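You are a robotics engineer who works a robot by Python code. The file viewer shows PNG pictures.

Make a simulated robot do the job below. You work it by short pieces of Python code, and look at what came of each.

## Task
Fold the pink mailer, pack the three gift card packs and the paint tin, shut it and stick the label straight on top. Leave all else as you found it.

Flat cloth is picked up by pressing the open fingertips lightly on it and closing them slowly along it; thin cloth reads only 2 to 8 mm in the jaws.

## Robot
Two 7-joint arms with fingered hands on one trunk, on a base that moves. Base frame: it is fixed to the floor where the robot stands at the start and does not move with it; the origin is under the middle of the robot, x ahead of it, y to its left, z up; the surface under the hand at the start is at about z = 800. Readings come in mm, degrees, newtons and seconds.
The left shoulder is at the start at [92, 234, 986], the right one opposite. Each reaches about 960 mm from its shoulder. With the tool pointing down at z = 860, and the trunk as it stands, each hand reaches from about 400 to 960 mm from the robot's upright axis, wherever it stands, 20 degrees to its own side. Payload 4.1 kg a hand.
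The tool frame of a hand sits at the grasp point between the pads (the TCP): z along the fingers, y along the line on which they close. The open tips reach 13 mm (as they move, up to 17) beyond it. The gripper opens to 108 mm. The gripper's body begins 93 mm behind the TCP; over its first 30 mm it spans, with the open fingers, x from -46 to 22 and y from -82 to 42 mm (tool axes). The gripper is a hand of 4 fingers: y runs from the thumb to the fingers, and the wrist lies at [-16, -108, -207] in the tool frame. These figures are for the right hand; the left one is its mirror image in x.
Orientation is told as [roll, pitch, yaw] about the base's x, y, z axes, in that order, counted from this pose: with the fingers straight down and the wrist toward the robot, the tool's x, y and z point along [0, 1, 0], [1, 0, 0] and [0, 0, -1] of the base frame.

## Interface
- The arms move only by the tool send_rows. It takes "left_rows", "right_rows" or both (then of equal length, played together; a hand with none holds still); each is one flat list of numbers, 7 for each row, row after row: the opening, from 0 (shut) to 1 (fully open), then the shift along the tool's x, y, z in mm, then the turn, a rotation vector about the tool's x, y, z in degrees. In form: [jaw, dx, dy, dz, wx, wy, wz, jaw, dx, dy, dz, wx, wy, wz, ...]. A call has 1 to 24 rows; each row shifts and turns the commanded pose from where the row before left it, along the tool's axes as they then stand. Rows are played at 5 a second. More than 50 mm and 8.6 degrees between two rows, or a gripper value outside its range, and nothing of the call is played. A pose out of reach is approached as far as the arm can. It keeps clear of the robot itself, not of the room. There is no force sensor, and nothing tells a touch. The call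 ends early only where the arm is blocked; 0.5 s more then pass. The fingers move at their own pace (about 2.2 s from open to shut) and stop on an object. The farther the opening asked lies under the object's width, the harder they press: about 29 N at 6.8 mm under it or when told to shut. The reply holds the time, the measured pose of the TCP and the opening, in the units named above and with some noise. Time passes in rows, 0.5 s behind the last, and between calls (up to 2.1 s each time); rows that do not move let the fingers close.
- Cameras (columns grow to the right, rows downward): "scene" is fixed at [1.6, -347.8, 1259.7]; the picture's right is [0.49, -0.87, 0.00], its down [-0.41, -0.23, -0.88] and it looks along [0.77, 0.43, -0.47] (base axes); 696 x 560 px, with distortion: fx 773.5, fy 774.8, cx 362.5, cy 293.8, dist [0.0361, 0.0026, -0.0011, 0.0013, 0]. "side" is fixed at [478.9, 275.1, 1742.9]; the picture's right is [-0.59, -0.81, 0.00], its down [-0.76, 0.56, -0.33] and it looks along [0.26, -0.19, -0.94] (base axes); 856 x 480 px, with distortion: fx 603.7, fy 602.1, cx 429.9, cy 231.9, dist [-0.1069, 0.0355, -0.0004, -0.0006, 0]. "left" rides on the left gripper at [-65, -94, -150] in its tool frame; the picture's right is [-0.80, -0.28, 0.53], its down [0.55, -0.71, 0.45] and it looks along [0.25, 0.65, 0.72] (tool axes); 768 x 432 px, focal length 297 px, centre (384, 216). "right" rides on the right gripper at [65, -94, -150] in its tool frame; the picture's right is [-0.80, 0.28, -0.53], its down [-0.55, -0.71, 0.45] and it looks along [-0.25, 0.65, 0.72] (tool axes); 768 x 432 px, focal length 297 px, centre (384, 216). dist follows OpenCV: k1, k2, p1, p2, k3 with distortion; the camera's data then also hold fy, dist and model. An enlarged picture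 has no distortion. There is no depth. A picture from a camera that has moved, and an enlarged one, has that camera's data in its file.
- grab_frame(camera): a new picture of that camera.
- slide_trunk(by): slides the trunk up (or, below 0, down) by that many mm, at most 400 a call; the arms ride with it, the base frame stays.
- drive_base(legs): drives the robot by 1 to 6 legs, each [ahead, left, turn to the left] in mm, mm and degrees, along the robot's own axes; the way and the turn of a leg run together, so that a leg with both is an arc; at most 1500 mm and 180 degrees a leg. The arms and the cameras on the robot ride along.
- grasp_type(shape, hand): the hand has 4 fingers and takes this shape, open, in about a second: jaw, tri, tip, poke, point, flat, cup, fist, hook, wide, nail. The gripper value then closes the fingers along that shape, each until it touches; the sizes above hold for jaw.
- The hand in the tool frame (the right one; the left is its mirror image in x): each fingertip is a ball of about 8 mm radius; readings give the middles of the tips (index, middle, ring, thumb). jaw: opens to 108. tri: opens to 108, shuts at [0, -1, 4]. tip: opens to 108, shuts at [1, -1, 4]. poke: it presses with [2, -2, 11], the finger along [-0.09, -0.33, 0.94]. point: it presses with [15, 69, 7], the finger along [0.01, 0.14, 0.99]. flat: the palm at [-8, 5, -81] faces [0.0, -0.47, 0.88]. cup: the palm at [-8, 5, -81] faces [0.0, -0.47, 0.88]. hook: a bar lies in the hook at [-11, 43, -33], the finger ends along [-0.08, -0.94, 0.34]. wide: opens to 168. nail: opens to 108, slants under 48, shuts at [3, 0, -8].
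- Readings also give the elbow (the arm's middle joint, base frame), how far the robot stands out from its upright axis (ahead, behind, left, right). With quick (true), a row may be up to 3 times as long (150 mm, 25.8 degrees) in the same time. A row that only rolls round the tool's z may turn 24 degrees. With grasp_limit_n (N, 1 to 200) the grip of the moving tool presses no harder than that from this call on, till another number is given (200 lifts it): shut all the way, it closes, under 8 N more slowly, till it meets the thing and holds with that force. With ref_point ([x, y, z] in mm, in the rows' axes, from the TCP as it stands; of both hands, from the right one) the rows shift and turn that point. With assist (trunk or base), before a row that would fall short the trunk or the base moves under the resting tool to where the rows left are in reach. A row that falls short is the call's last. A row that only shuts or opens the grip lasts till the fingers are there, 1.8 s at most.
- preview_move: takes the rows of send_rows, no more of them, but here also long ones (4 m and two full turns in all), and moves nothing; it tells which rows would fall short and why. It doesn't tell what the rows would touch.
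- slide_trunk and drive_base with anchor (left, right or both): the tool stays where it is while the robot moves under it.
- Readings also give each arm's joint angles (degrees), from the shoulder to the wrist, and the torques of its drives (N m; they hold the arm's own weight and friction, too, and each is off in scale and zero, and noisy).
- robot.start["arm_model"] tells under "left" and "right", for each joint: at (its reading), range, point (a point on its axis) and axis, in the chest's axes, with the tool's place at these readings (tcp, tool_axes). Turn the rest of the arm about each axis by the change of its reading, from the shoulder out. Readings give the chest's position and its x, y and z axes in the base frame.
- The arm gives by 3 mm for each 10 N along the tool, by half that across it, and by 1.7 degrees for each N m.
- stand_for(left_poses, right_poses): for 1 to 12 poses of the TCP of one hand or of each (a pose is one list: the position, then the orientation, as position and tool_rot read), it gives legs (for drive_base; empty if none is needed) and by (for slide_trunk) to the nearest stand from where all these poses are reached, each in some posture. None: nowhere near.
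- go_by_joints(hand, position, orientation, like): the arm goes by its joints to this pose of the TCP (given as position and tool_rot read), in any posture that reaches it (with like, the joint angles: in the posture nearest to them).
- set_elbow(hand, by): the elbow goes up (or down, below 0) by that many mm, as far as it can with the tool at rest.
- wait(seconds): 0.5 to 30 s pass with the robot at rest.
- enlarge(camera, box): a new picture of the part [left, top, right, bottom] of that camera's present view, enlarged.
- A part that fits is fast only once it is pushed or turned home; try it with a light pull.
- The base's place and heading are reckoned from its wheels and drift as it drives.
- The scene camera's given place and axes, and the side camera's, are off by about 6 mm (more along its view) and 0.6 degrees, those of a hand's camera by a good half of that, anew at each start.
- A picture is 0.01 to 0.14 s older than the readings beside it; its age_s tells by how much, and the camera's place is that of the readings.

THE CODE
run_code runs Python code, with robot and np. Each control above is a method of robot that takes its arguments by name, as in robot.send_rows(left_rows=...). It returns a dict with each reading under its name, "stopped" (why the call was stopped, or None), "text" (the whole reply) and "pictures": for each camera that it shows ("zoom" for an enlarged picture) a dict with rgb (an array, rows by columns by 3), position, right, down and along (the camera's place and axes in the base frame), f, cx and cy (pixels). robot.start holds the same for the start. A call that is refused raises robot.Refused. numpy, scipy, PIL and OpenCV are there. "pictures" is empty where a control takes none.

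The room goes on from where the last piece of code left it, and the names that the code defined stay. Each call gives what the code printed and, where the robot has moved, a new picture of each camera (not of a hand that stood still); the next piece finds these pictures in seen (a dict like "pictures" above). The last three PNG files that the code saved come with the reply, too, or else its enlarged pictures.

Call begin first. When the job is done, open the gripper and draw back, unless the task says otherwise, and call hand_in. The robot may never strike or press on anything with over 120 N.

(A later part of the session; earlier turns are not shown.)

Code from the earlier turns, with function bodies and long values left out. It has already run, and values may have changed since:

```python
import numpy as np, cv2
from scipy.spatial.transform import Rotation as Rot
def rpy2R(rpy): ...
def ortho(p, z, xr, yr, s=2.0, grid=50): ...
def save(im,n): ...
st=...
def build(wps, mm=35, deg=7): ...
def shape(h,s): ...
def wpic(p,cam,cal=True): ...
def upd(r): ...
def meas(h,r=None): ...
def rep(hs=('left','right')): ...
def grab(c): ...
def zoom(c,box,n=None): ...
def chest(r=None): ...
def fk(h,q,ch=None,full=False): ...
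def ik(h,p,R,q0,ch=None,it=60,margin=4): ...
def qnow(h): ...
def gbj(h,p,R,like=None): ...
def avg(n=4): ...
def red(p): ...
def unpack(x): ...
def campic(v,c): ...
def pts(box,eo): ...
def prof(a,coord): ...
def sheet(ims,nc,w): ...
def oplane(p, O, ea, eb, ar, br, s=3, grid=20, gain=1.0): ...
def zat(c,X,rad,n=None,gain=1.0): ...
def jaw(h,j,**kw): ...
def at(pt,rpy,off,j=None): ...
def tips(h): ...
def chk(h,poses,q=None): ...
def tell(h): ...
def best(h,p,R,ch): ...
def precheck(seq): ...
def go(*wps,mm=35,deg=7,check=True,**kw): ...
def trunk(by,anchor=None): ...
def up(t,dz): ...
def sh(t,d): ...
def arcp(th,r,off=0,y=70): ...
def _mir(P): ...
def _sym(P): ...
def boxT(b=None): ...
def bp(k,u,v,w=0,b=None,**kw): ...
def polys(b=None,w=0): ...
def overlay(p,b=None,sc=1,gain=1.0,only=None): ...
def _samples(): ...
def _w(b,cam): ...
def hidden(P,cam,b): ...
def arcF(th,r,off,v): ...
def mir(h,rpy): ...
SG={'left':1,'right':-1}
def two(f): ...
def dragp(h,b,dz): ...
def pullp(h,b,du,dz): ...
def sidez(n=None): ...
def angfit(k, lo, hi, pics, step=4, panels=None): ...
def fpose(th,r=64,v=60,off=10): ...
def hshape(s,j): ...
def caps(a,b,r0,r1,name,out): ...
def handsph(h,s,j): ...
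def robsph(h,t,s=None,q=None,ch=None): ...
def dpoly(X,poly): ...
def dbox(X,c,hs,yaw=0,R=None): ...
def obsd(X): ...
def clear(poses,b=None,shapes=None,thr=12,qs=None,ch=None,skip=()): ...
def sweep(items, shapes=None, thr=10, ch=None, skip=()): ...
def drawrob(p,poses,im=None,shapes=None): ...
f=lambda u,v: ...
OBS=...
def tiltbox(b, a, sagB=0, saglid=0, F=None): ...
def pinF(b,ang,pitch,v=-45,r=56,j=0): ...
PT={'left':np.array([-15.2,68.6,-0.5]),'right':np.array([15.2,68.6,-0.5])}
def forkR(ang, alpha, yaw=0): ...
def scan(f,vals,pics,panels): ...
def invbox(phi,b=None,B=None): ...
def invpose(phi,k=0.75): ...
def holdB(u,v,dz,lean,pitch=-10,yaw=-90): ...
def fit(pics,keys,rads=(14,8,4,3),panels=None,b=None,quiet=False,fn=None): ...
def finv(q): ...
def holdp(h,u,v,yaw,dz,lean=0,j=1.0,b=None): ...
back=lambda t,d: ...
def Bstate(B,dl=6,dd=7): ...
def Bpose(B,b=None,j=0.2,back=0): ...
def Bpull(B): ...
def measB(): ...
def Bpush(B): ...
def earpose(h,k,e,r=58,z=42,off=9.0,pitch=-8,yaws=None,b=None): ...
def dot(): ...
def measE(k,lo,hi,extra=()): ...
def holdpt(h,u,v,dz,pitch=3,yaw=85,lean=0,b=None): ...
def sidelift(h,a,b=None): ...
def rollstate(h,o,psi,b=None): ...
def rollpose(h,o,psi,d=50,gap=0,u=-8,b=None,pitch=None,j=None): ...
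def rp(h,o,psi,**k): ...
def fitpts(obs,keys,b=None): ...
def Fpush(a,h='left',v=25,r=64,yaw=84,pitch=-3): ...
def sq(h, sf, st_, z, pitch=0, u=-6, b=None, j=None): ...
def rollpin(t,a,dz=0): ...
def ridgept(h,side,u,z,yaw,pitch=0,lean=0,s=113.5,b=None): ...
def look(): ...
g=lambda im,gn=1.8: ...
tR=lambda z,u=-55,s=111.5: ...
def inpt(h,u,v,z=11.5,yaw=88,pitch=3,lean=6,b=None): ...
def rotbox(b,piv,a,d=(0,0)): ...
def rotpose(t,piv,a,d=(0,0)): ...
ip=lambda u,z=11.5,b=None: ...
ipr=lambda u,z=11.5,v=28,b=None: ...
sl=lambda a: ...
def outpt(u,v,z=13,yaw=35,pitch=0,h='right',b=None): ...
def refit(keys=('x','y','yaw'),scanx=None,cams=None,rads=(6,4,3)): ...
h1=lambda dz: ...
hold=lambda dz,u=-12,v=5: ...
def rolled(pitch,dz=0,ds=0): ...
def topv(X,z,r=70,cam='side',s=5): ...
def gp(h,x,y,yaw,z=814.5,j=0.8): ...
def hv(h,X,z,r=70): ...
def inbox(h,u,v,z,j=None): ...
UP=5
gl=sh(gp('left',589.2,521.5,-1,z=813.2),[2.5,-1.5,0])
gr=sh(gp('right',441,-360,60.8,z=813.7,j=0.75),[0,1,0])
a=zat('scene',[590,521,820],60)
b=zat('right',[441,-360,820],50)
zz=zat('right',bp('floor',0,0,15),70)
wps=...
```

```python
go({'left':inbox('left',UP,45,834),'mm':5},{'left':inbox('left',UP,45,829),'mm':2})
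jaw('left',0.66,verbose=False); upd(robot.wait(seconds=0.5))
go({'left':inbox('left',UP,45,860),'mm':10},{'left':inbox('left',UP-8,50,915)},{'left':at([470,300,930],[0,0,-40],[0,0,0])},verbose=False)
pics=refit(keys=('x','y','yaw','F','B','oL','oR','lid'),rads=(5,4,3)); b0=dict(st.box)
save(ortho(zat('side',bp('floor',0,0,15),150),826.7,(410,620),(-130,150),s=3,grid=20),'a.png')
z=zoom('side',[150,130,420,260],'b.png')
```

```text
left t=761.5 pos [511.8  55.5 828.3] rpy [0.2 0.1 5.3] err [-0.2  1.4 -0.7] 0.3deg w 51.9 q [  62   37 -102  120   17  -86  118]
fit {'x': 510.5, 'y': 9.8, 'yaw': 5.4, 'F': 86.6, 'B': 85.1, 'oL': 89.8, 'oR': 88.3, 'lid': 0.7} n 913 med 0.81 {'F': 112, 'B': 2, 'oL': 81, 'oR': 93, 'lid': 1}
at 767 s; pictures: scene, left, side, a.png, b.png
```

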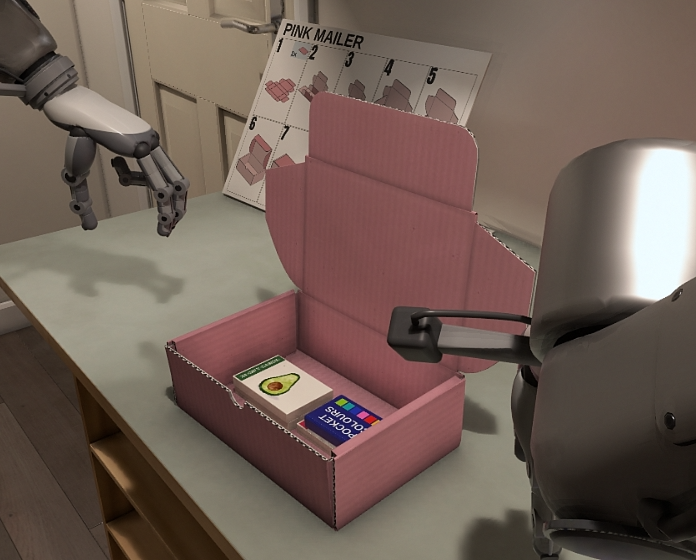

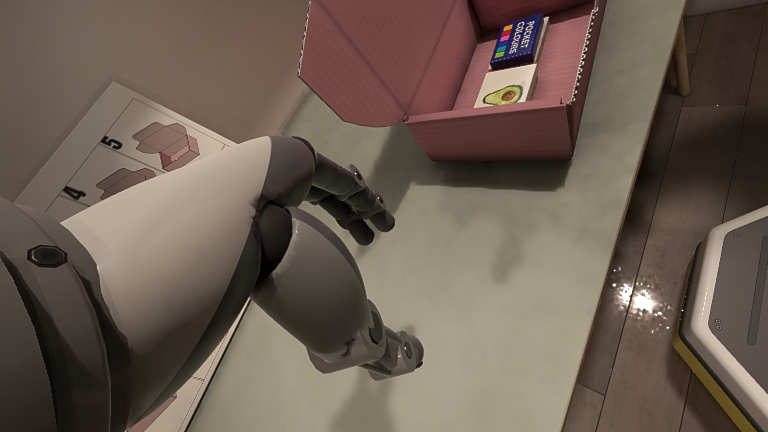

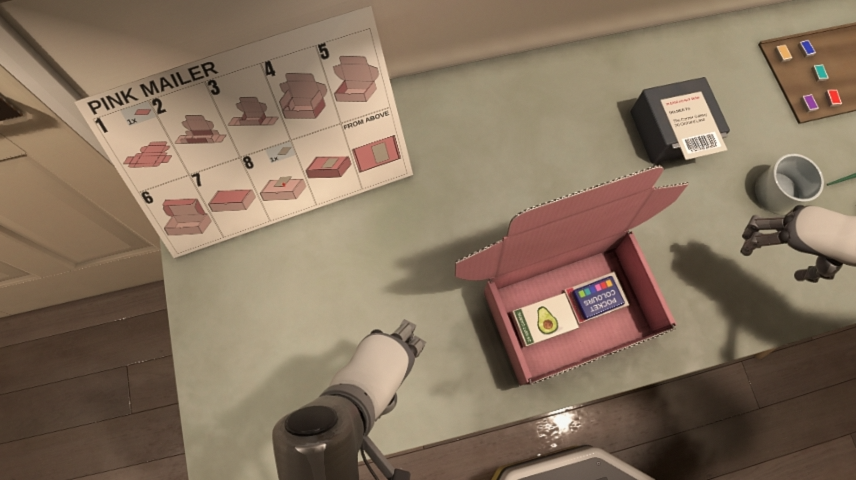

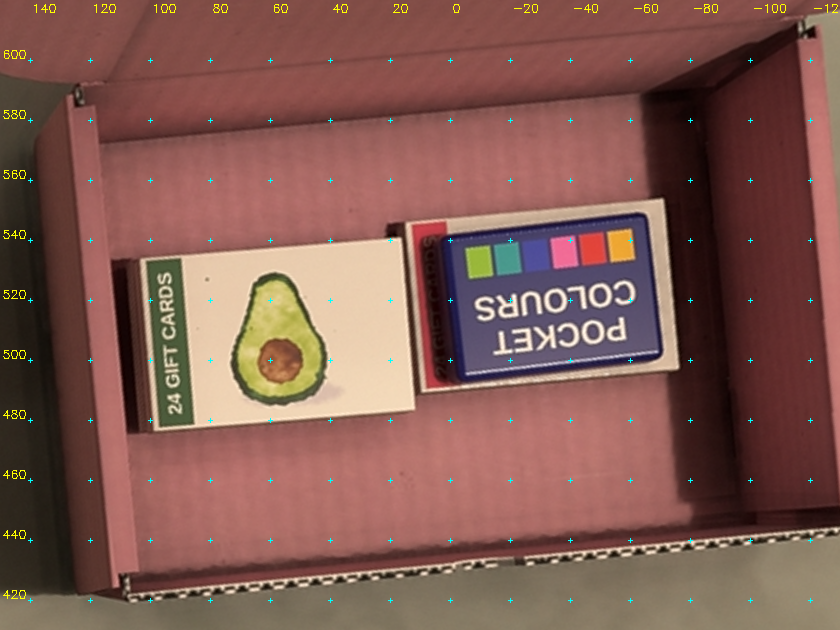

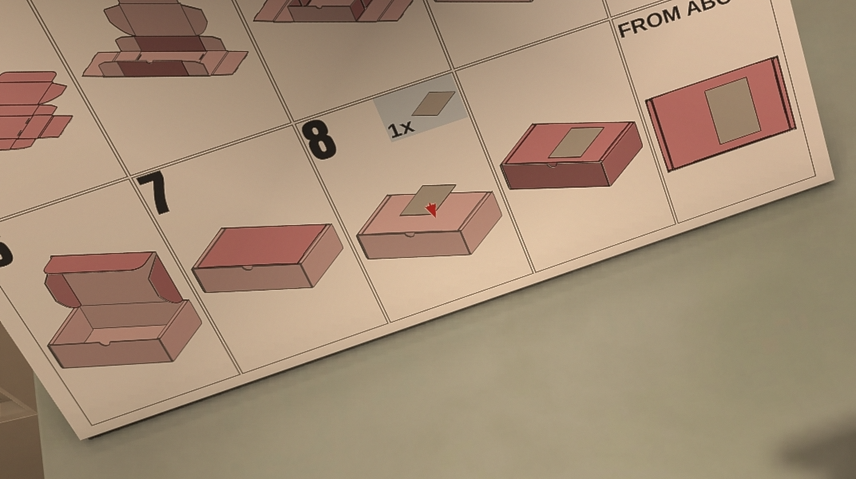

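```python
OBS['stackL']=([510,57,814.7],[28.5,43.6,12],5); OBS['stackR']=([523,-35,815.7],[28.5,43.6,13],5)
def LR(lean,rpy): return Rot.from_euler('y',lean,degrees=True).as_matrix()@rpy2R(rpy)
def tuckpush(th,v=-45,t=56,b=None,h='left',yaw=72,pitch=-12,lean=0,off=8.9):
    b=b or b0
    return at(bp('tuck',299.5+t,v,-off,b=b,tuck=th),LR(lean,[0,pitch,b['yaw']-SG[h]*yaw]),PT[h])
def backstop(gap=0,l=122,v=-114,yaw=50,pitch=-30,lean=0,b=None):
    b=b or b0
    return at(bp('dR',149.7+l,v,8.9+gap,b=b),LR(lean,[0,pitch,b['yaw']+yaw]),PT['right'])
for yaw,pitch,lean in [(50,-30,0),(35,-30,0),(35,-45,0),(50,-30,-15),(65,-30,-25),(20,-35,0)]:
    print(yaw,pitch,lean,end=': ')
    sweep([(th,{'left':tuckpush(th),'right':backstop(yaw=yaw,pitch=pitch,lean=lean)},{**b0,'tuck':th}) for th in (0,20,40,60,80,100)],shapes={'left':'point','right':'point'},thr=12)
chk('left',[tuckpush(th) for th in (0,50,100)]); chk('right',[backstop(yaw=35,pitch=-30),backstop(yaw=50,pitch=-30,lean=-15)])
```

```text
50 -30 0: l:index2/tuck -3@0; l:indextip/tuck -3@0; l:thumbtip/tuck -1@0; l:thumb2/tuck -1@0; r:indextip/dR -0@0; l:middle2/tuck 1@0; l:middletip/tuck 1@0; r:indextip/lid 2@0; r:ring1/dR 3@0; r:ring2/dR 3@0; r:index2/dR 6@0; l:middle1/tuck 10@0; r:middle2/dR 11@0; r:middle1/dR 11@0; l:thumb1/tuck 11@0; l:index1/tuck 12@0
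35 -30 0: l:index2/tuck -3@0; l:indextip/tuck -3@0; l:thumbtip/tuck -1@0; l:thumb2/tuck -1@0; r:indextip/dR -0@0; l:middle2/tuck 1@0; l:middletip/tuck 1@0; r:indextip/lid 2@0; r:index2/dR 8@0; l:middle1/tuck 10@0; l:thumb1/tuck 11@0; l:index1/tuck 12@0
35 -45 0: l:index2/tuck -3@0; l:indextip/tuck -3@0; l:thumbtip/tuck -1@0; l:thumb2/tuck -1@0; r:indextip/dR -0@0; l:middle2/tuck 1@0; l:middletip/tuck 1@0; r:indextip/lid 2@0; r:index2/dR 10@0; l:middle1/tuck 10@0; l:thumb1/tuck 11@0; l:index1/tuck 12@0
50 -30 -15: l:index2/tuck -3@0; l:indextip/tuck -3@0; l:thumbtip/tuck -1@0; l:thumb2/tuck -1@0; r:indextip/dR -0@0; l:middle2/tuck 1@0; l:middletip/tuck 1@0; r:indextip/lid 2@0; r:ring1/dR 6@0; r:ring2/dR 6@0; r:index2/dR 8@0; l:middle1/tuck 10@0; l:thumb1/tuck 11@0; l:index1/tuck 12@0
65 -30 -25: l:index2/tuck -3@0; l:indextip/tuck -3@0; l:thumbtip/tuck -1@0; l:thumb2/tuck -1@0; r:indextip/dR -0@0; l:middle2/tuck 1@0; l:middletip/tuck 1@0; r:indextip/lid 2@0; r:middle2/dR 3@0; r:middle1/dR 4@0; r:index2/dR 7@0; r:ring2/dR 9@0; r:ring1/dR 9@0; l:middle1/tuck 10@0; l:thumb1/tuck 11@0; l:index1/tuck 12@0
20 -35 0: l:index2/tuck -3@0; l:indextip/tuck -3@0; l:thumbtip/tuck -1@0; l:thumb2/tuck -1@0; r:indextip/dR -0@0; l:middle2/tuck 1@0; l:middletip/tuck 1@0; r:indextip/lid 3@0; r:index2/dR 10@0; l:middle1/tuck 10@0; r:index2/tuck 11@100; l:thumb1/tuck 11@0; l:index1/tuck 12@0
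left [ 608.    42.  1064.1] [  0.  -12.  -66.6] q [ 101   57 -117  116   49   -4   49] e 0.0 0.0 elbow [ 395.8  434.3 1408.3] wrist [ 563.9  185.1 1244.1]
left [ 561.3   37.6 1054.3] [  0.  -12.  -66.6] q [  92   61 -107  124   43  -15   50] e 0.0 0.0 elbow [ 385.2  466.7 1367.6] wrist [ 517.2  180.7 1234.3]
left [ 538.8   35.6 1012. ] [  0.  -12.  -66.6] q [  82   60 -102  125   34  -20   52] e 0.0 0.0 elbow [ 384.8  478.5 1312.6] wrist [ 494.7  178.7 1192. ]
right [ 568.2 -146.2  961.7] [  0.  -30.   40.4] q [ 47  70 -83 117 -37 -21 109] e 0.0 0.0 elbow [ 272.1 -559.2 1200.3] wrist [ 428.4 -286.3 1086.8]
right [ 592.  -153.6  957.5] [-15.6 -37.6  64.1] q [ 18  53 -37 101 -63  16 101] e 0.0 0.0 elbow [ 198.3 -524.7 1053.4] wrist [ 464.2 -325.2 1052.7]
at 767 s; pictures: none, as the robot has not moved
```

```python
def tp(th,**k): return tuckpush(th,yaw=np.interp(th,[0,40,100],[92,88,80]),pitch=np.interp(th,[0,60],[-3,-10]),lean=np.interp(th,[0,40],[12,0]),**k)
bs=lambda gap=0: backstop(gap,yaw=35,pitch=-35)
sweep([(th,{'left':tp(th),'right':bs()},{**b0,'tuck':th}) for th in (0,10,20,40,60,80,100)],shapes={'left':'point','right':'point'},thr=12)
chk('left',[tp(th) for th in (0,50,100)])
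shape('left','point'); shape('right','point')
wpsL=[{'left':at([520,300,1030],[0,-5,-70],[0,0,0])},{'left':sh(tp(0,off=25),[0,110,30])},{'left':sh(tp(0,off=25),[0,0,30])},{'left':tp(0,off=18),'mm':12}]
wpsR=[{'right':bs(70)},{'right':bs(15),'mm':20}]
seq=build(wpsL); sweep([(i,{'left':p},b0) for i,p in enumerate(seq['left'])],thr=15); print(precheck(seq))
seq=build(wpsR); sweep([(i,{'right':p},b0) for i,p in enumerate(seq['right'])],thr=15); print(precheck(seq)); dot()
```

```text
r:indextip/dR -0@0; l:indextip/tuck 0@100; l:index2/tuck 2@0; r:indextip/lid 2@0; r:index2/dR 9@0
left [ 630.7   43.7 1072.6] [-12.   -2.2 -86.1] q [ 112   38 -141   81   19   48   84] e 0.0 0.0 elbow [ 433.   311.6 1445.8] wrist [ 681.5  163.3 1267.3]
left [ 578.7   39.3 1058. ] [ -0.   -8.8 -81.3] q [ 108   52 -130  108   18   16   72] e 0.0 0.0 elbow [ 403.1  402.7 1436.4] wrist [ 573.8  178.9 1246. ]
left [ 548.2   37.1 1014.4] [  0.  -10.  -74.6] q [  97   56 -121  117   18   -1   70] e 0.0 0.0 elbow [ 402.   438.5 1380.1] wrist [ 526.1  178.8 1199.5]
left point [[-14.9, 70.5, -1.4], [10.8, -7.9, -58.4], [27.3, -11.3, -60.7], [-11.7, 36.6, -29.2]]
right point [[14.8, 71.5, -1.2], [-10.9, -9.1, -54.9], [-27.0, -11.0, -60.5], [11.8, 36.3, -27.7]]
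l:indextip/tuck 7@8; l:index2/tuck 11@17
True
r:indextip/dR 15@8
True
at 771 s; pictures: scene, right, left, side
```

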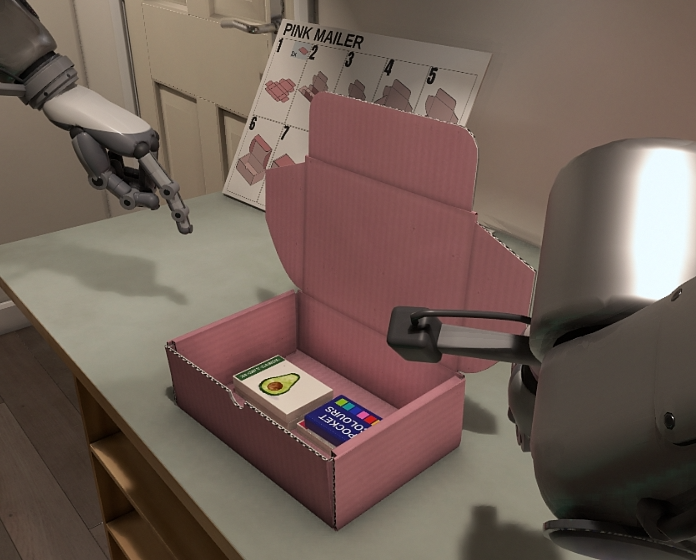

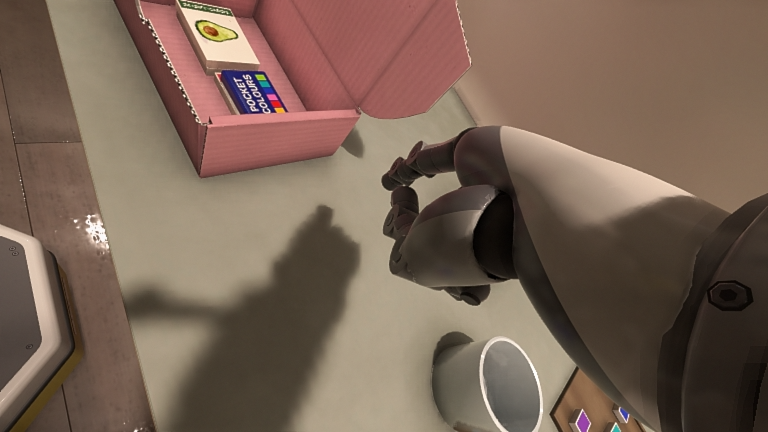

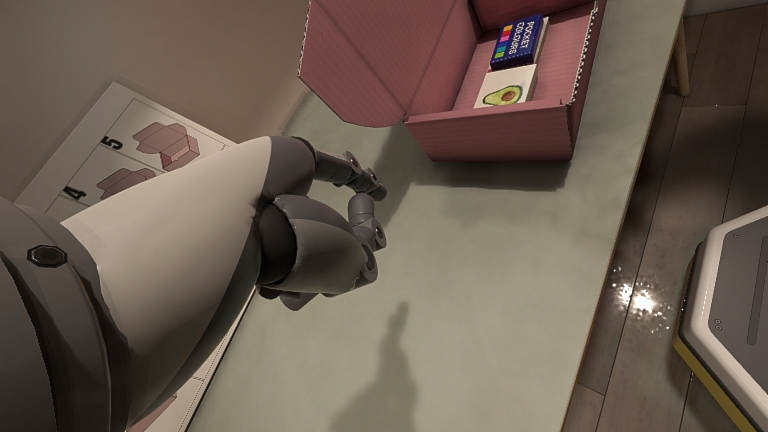

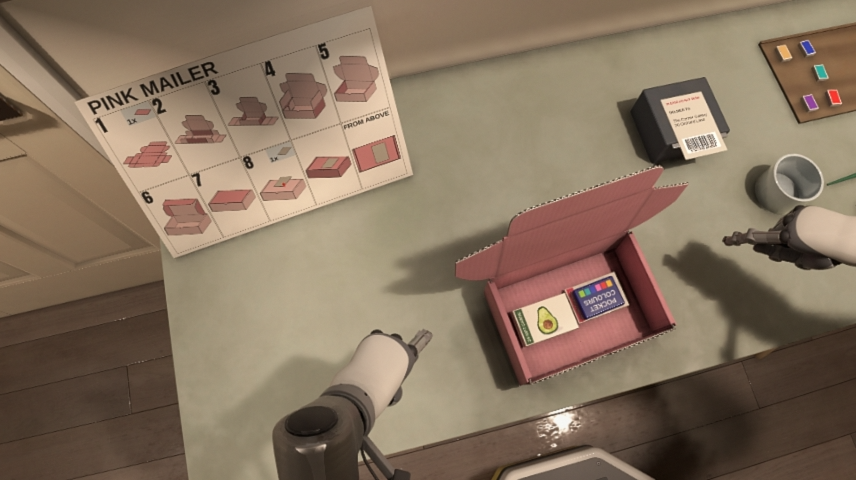

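```python
wpsL=[{'left':at([540,310,1040],[0,-5,-70],[0,0,0])},{'left':sh(tp(0,off=25),[-15,190,32])},{'left':sh(tp(0,off=25),[0,0,30])},{'left':tp(0,off=18),'mm':12}]
seq=build(wpsL); sweep([(i,{'left':p},b0) for i,p in enumerate(seq['left'])],thr=15)
go(*wpsL); go(*wpsR)
pics=refit(keys=('x','y','yaw','B','lid','dR','tuck'),rads=(5,4,3)); 
def inpanel(k,P,b=None):
    R,t=boxT(b or st.box)[k]; return R.T@(np.array(P)-t)
print(inpanel('tuck',tips('left')[0]),inpanel('dR',tips('right')[0]))
save(sheet([overlay(p) for p in pics],2,768),'a.png')
```

```text
l:indextip/tuck 9@17; l:index2/tuck 11@17
left t=776.1 pos [ 640.    44.4 1069.6] rpy [-12.1  -2.1 -86.2] err [ 0.2 -0.2 -2.3] 0.2deg w 0.0 q [ 68  39 -48  88 105 -76 -25]
right t=779.1 pos [ 556.4 -146.3  956.7] rpy [  0.1 -35.   40.3] err [ 0.7 -0.8 -1.1] 0.1deg w 103.8 q [ 38  69 -75 115 -52 -20 119]
fit {'x': 510.3, 'y': 10.0, 'yaw': 5.6, 'B': 82.0, 'lid': 5.1, 'dR': 4.7, 'tuck': 0.1} n 701 med 0.96 {'B': 27, 'lid': 46, 'dR': 60, 'tuck': 75}
[353.3 -44.3 -18.1] [ 270.4 -119.5   25.3]
at 779 s; pictures: scene, right, left, side, a.png
```

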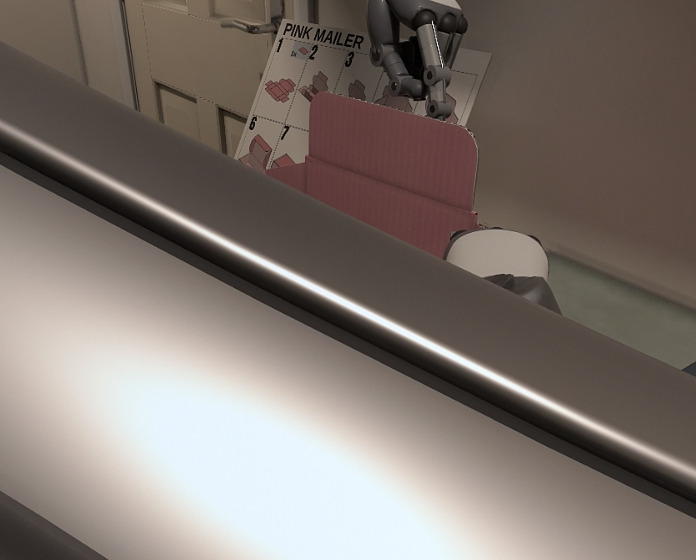

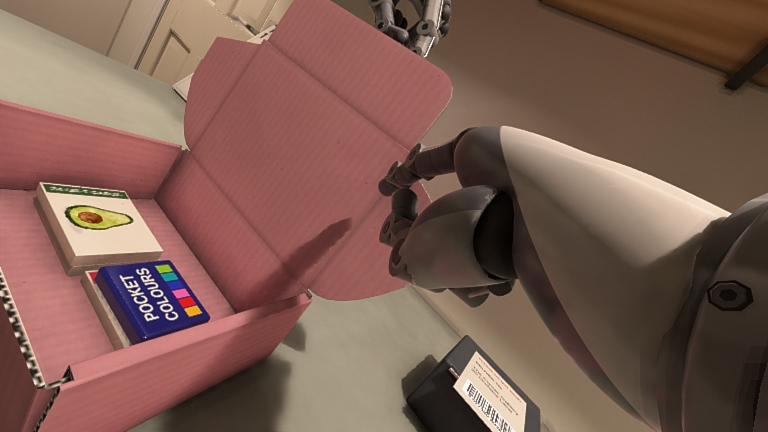

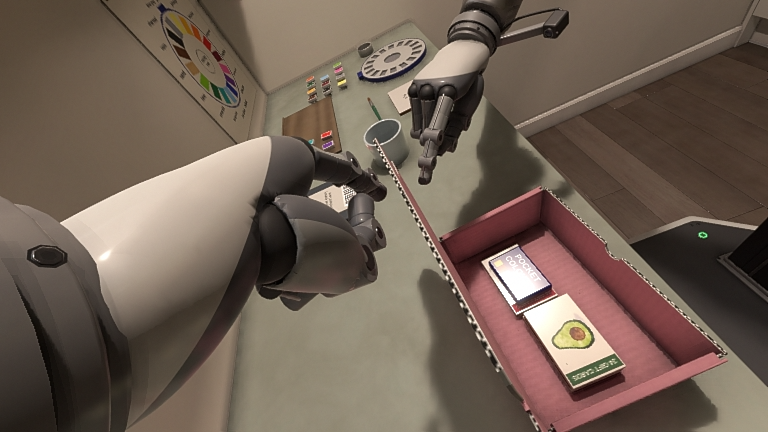

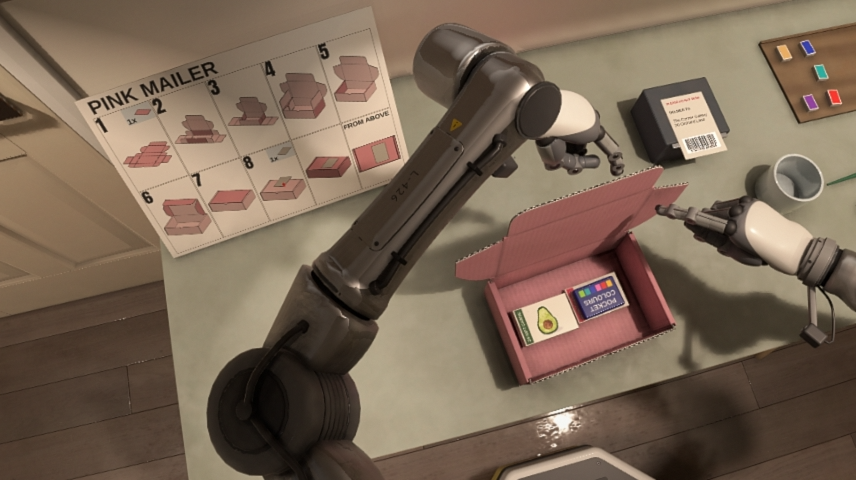

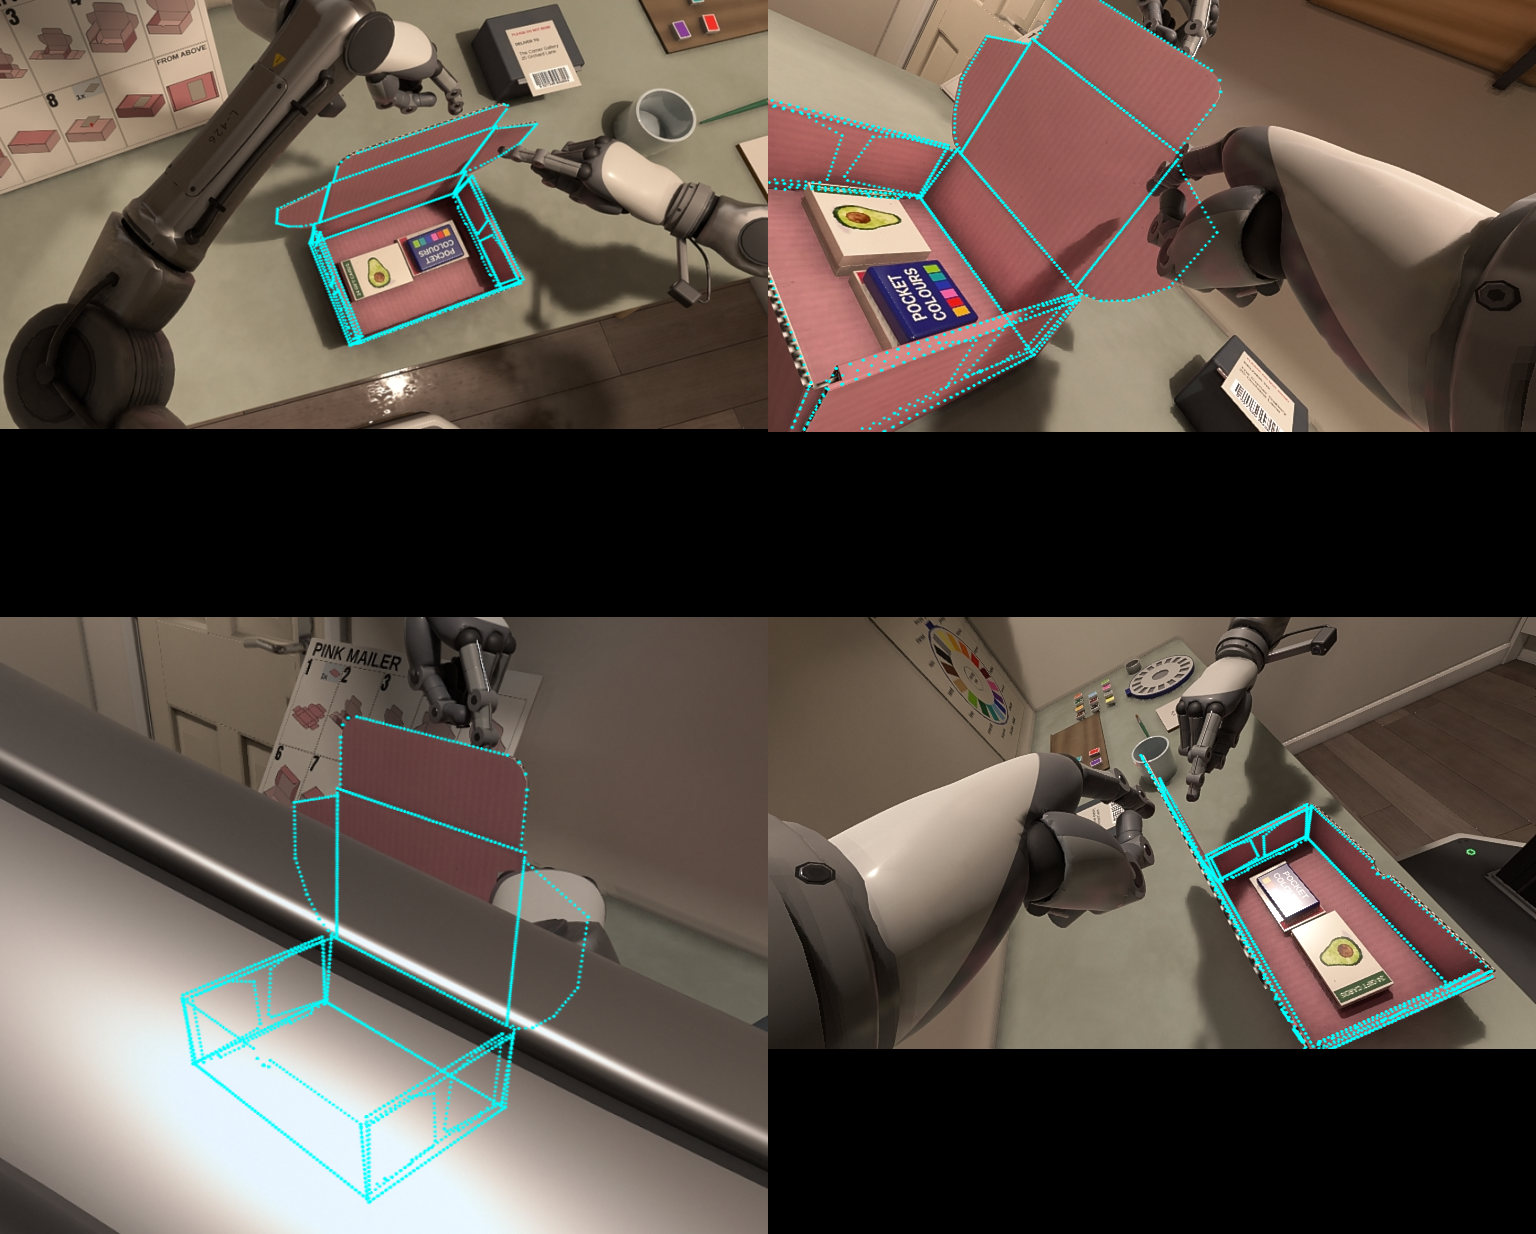

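```python
st.box=dict(b0)
go({'right':bs(1.5),'mm':5},verbose=False)
go(*[{'left':tp(th),'mm':5} for th in (0,8,16,24,32,40)])
tell('right')
z=zat('left',bp('lid',290,-100,0),70,'a.png',1.2)
```

```text
left t=782.9 pos [ 589.4   39.9 1063.9] rpy [ -0.1  -7.4 -82.3] err [ 0.7 -0.3 -0.7] 0.4deg w 103.8 q [ 59  47 -48 114  88 -62 -13]
right err [ 1.5 -0.9 -1.3] tips tool [[15.3, 67.9, 0.3], [-10.9, -7.5, -62.0], [-27.5, -10.5, -68.0], [10.7, 33.3, -29.8]] 
    W [[602.9, -97.3, 994.4], [545.9, -180.7, 1001.8], [552.3, -197.1, 1005.0], [571.3, -130.5, 999.0]]
at 783 s; pictures: scene, right, left, side, a.png
```

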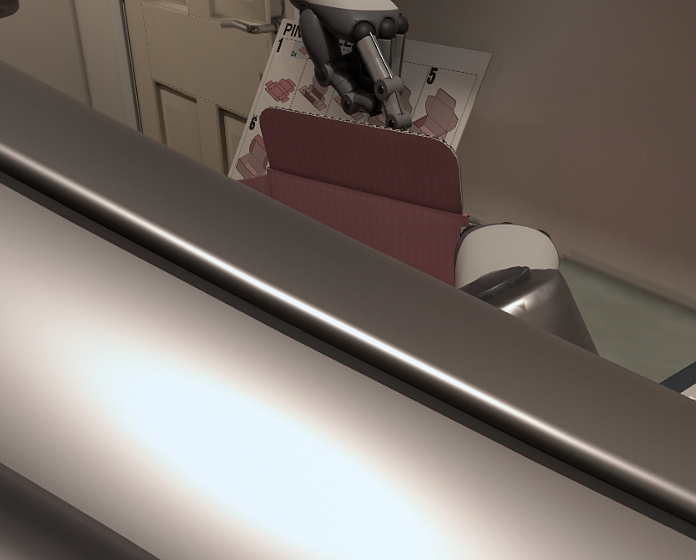

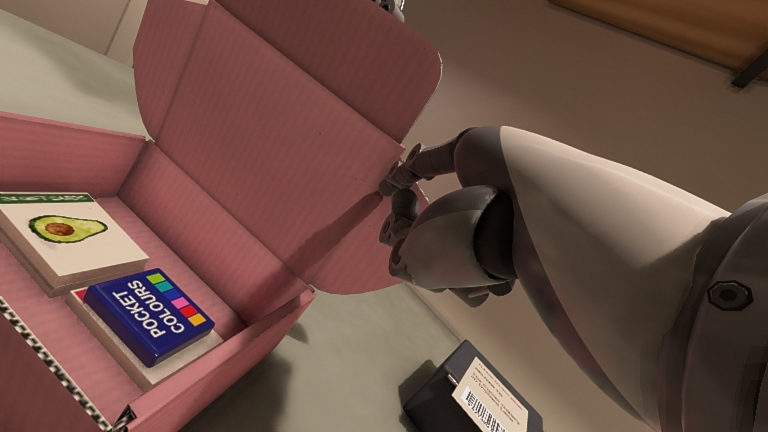

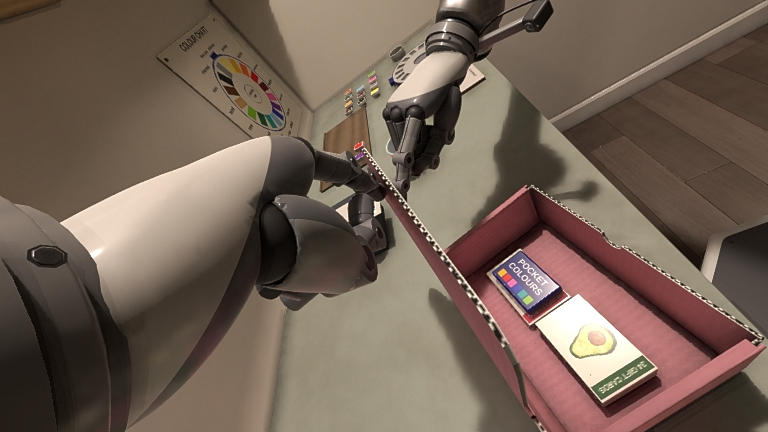

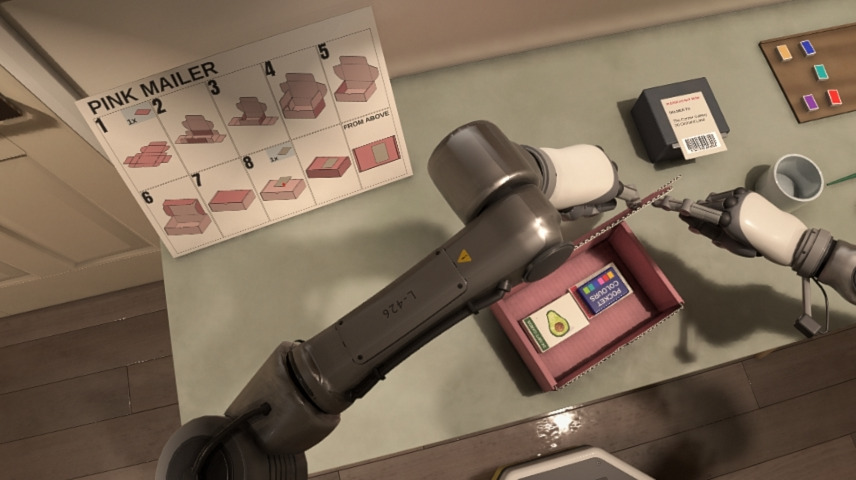

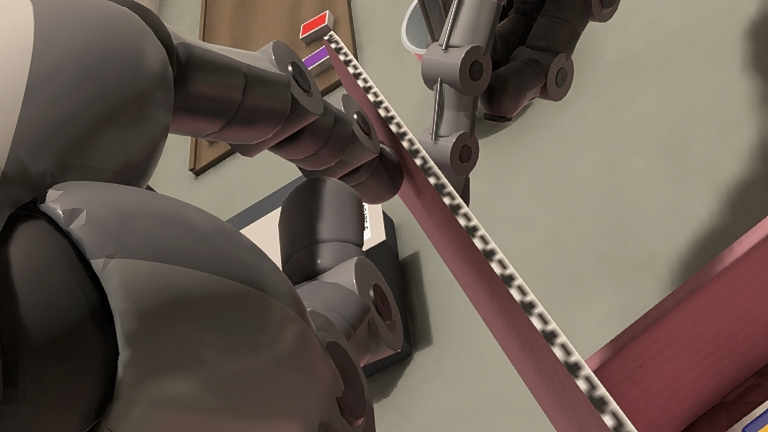

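```python
go({'left':tp(20),'mm':8},{'left':tp(5),'right':bs(20),'mm':8})
st.box={**rotbox(b0,(603,-97),12),'tuck':10}
pics=[sidez(),grab('right'),grab('left')]
scan(lambda a:{**rotbox(b0,(603,-97),a),'tuck':10},np.arange(5,20,0.5),pics,['F','oR','oL','rL','rR'])
fit(pics,['x','y','yaw'],rads=(20,14,10,6,4))
scan(lambda a:{**st.box,'tuck':a},np.arange(0,40),pics,['tuck'])
fit(pics,['x','y','yaw','B','tuck','dR'],rads=(6,4,3))
save(sheet([overlay(p) for p in pics],2,768),'a.png')
```

```text
left t=785.2 pos [ 625.7   44.6 1070.6] rpy [-10.8  -2.6 -85.5] err [ 0.4  1.3 -2.6] 0.4deg w 0.2 q [ 66  41 -48  94 102 -74 -22]
right t=785.2 pos [ 552.7 -148.   955.5] rpy [  0.3 -35.   40.3] err [ 1.9 -2.1 -2.7] 0.3deg w 0.0 q [ 37  70 -75 116 -52 -21 118]
scan 12.0 11.40 vs 10.09
fit {'x': 510.7, 'y': -5.7, 'yaw': 18.3} n 634 med 1.25 {}
scan 13 4.36 vs 2.94
fit {'x': 510.7, 'y': -5.7, 'yaw': 18.3, 'B': 85.1, 'tuck': 13.0, 'dR': 0.0} n 591 med 1.01 {'B': 17, 'tuck': 42, 'dR': 24}
at 785 s; pictures: scene, right, left, side, a.png
```

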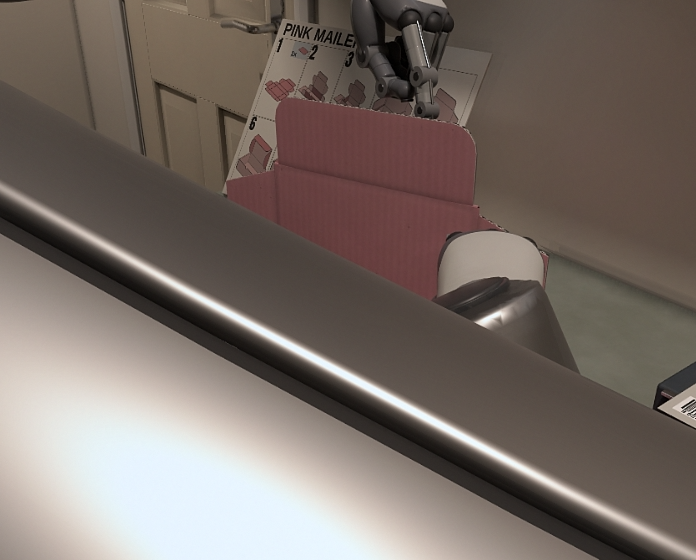

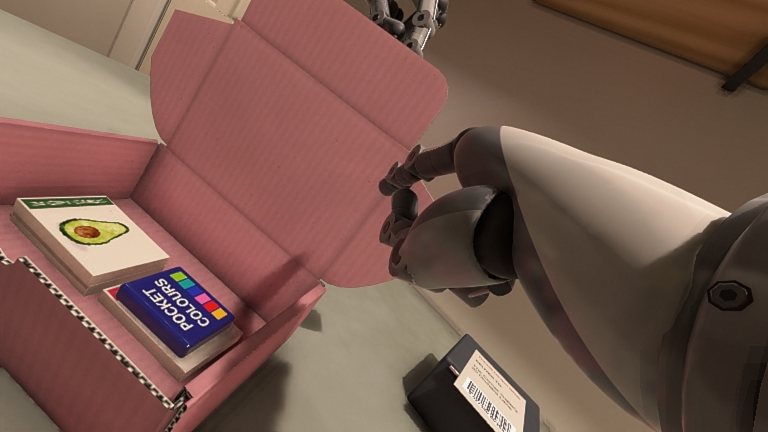

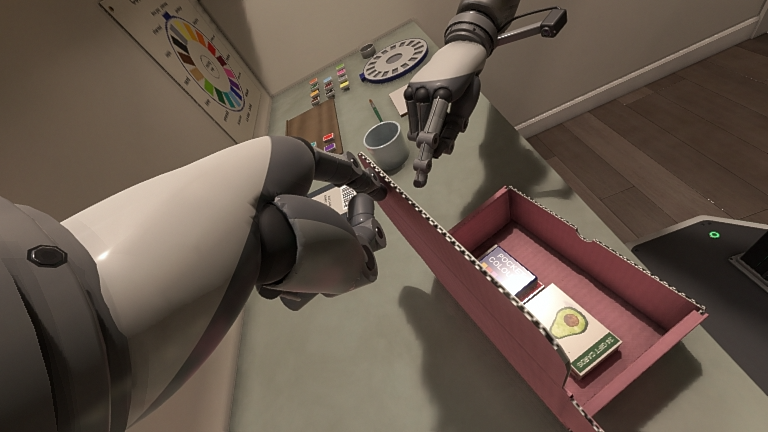

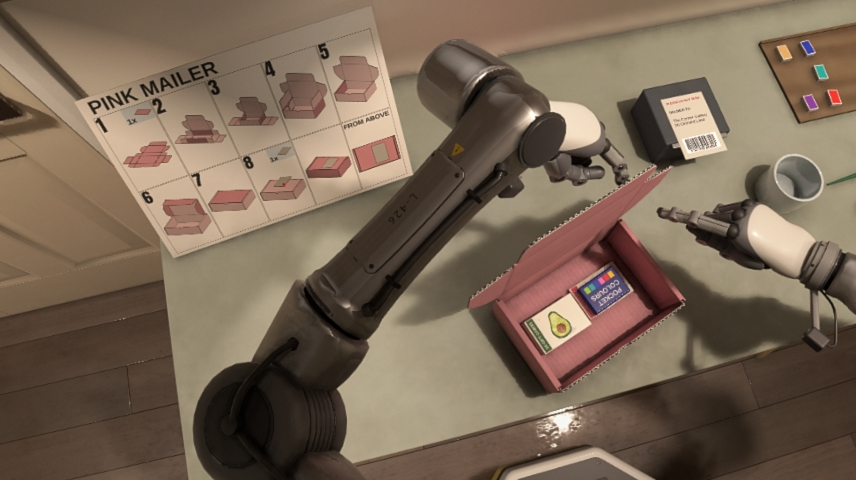

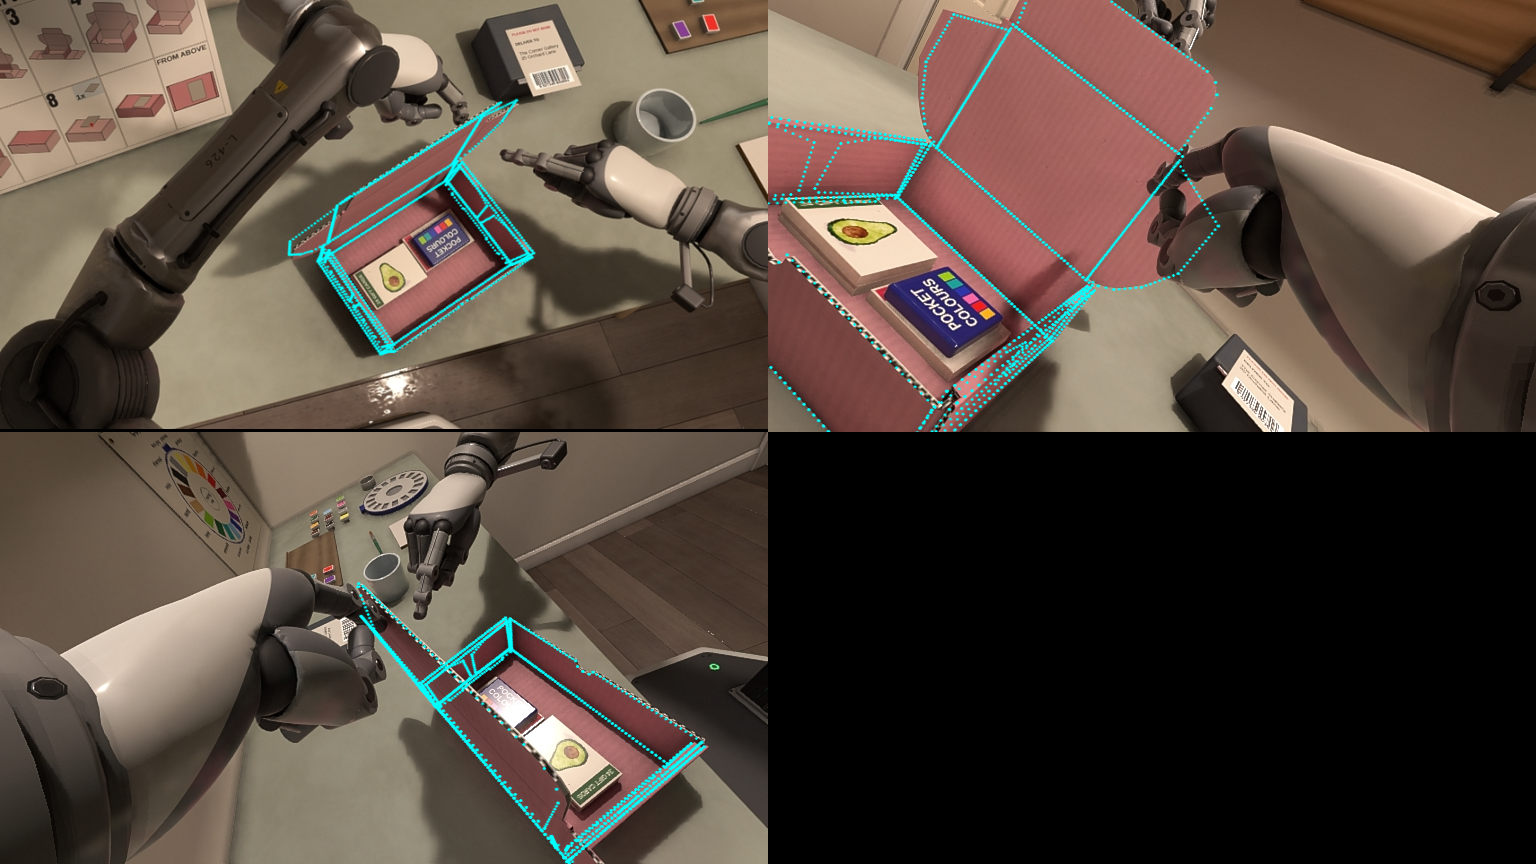

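```python
b0=dict(st.box)
def setstacks(b):
    OBS['stackL']=(list(bp('floor',3.5,48,13.3,b=b)),[28.5,43.6,12],b['yaw']); OBS['stackR']=(list(bp('floor',8,-45,14.3,b=b)),[28.5,43.6,13],b['yaw'])
setstacks(b0)
go({'left':sh(st.cmd['left'],[5,0,45]),'mm':15},verbose=False)
P0=bp('floor',-58,-119.6-7.6,20,b=b0); n=boxT(b0)['floor'][0][:,1]; n2=Rot.from_euler('z',-8,degrees=True).apply(n)
pp=lambda d,dz=0: at(P0+n2*d+[0,0,dz],[0,-15,80],PT['right'])
wps=[{'right':sh(st.cmd['right'],[-40,-50,-20])},{'right':pp(-30,70)},{'right':pp(-25)},{'right':pp(-3),'mm':8}]
seq=build(wps); sweep([(i,{'right':p},b0) for i,p in enumerate(seq['right'])],thr=15)
go(*wps,verbose=False)
go({'right':pp(28),'mm':4},{'right':pp(15),'mm':8})
st.box=rotbox(b0,bp('floor',60,0,b=b0),-13.5)
pics=[sidez(),grab('right'),grab('left'),grab('scene')]
fit(pics,['x','y','yaw'],rads=(20,14,10,6,4))
save(sheet([overlay(p) for p in pics],2,768),'a.png')
```

```text
r:indextip/oR 3@14; r:indextip/eFR 6@14; r:index2/oR 8@14; r:indextip/iR 10@14; r:index2/eFR 13@14; r:indextip/table 14@11; r:indextip/floor 15@14
right t=792.4 pos [ 498.  -198.7  801.1] rpy [  0.1 -15.1  80.2] err [ 1.6 -1.  -1.9] 0.3deg w 103.8 q [ 20  53 -43  87 -69  49  98]
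fit {'x': 511.1, 'y': 17.9, 'yaw': 14.2} n 818 med 1.38 {}
at 792 s; pictures: scene, right, left, side, a.png
```

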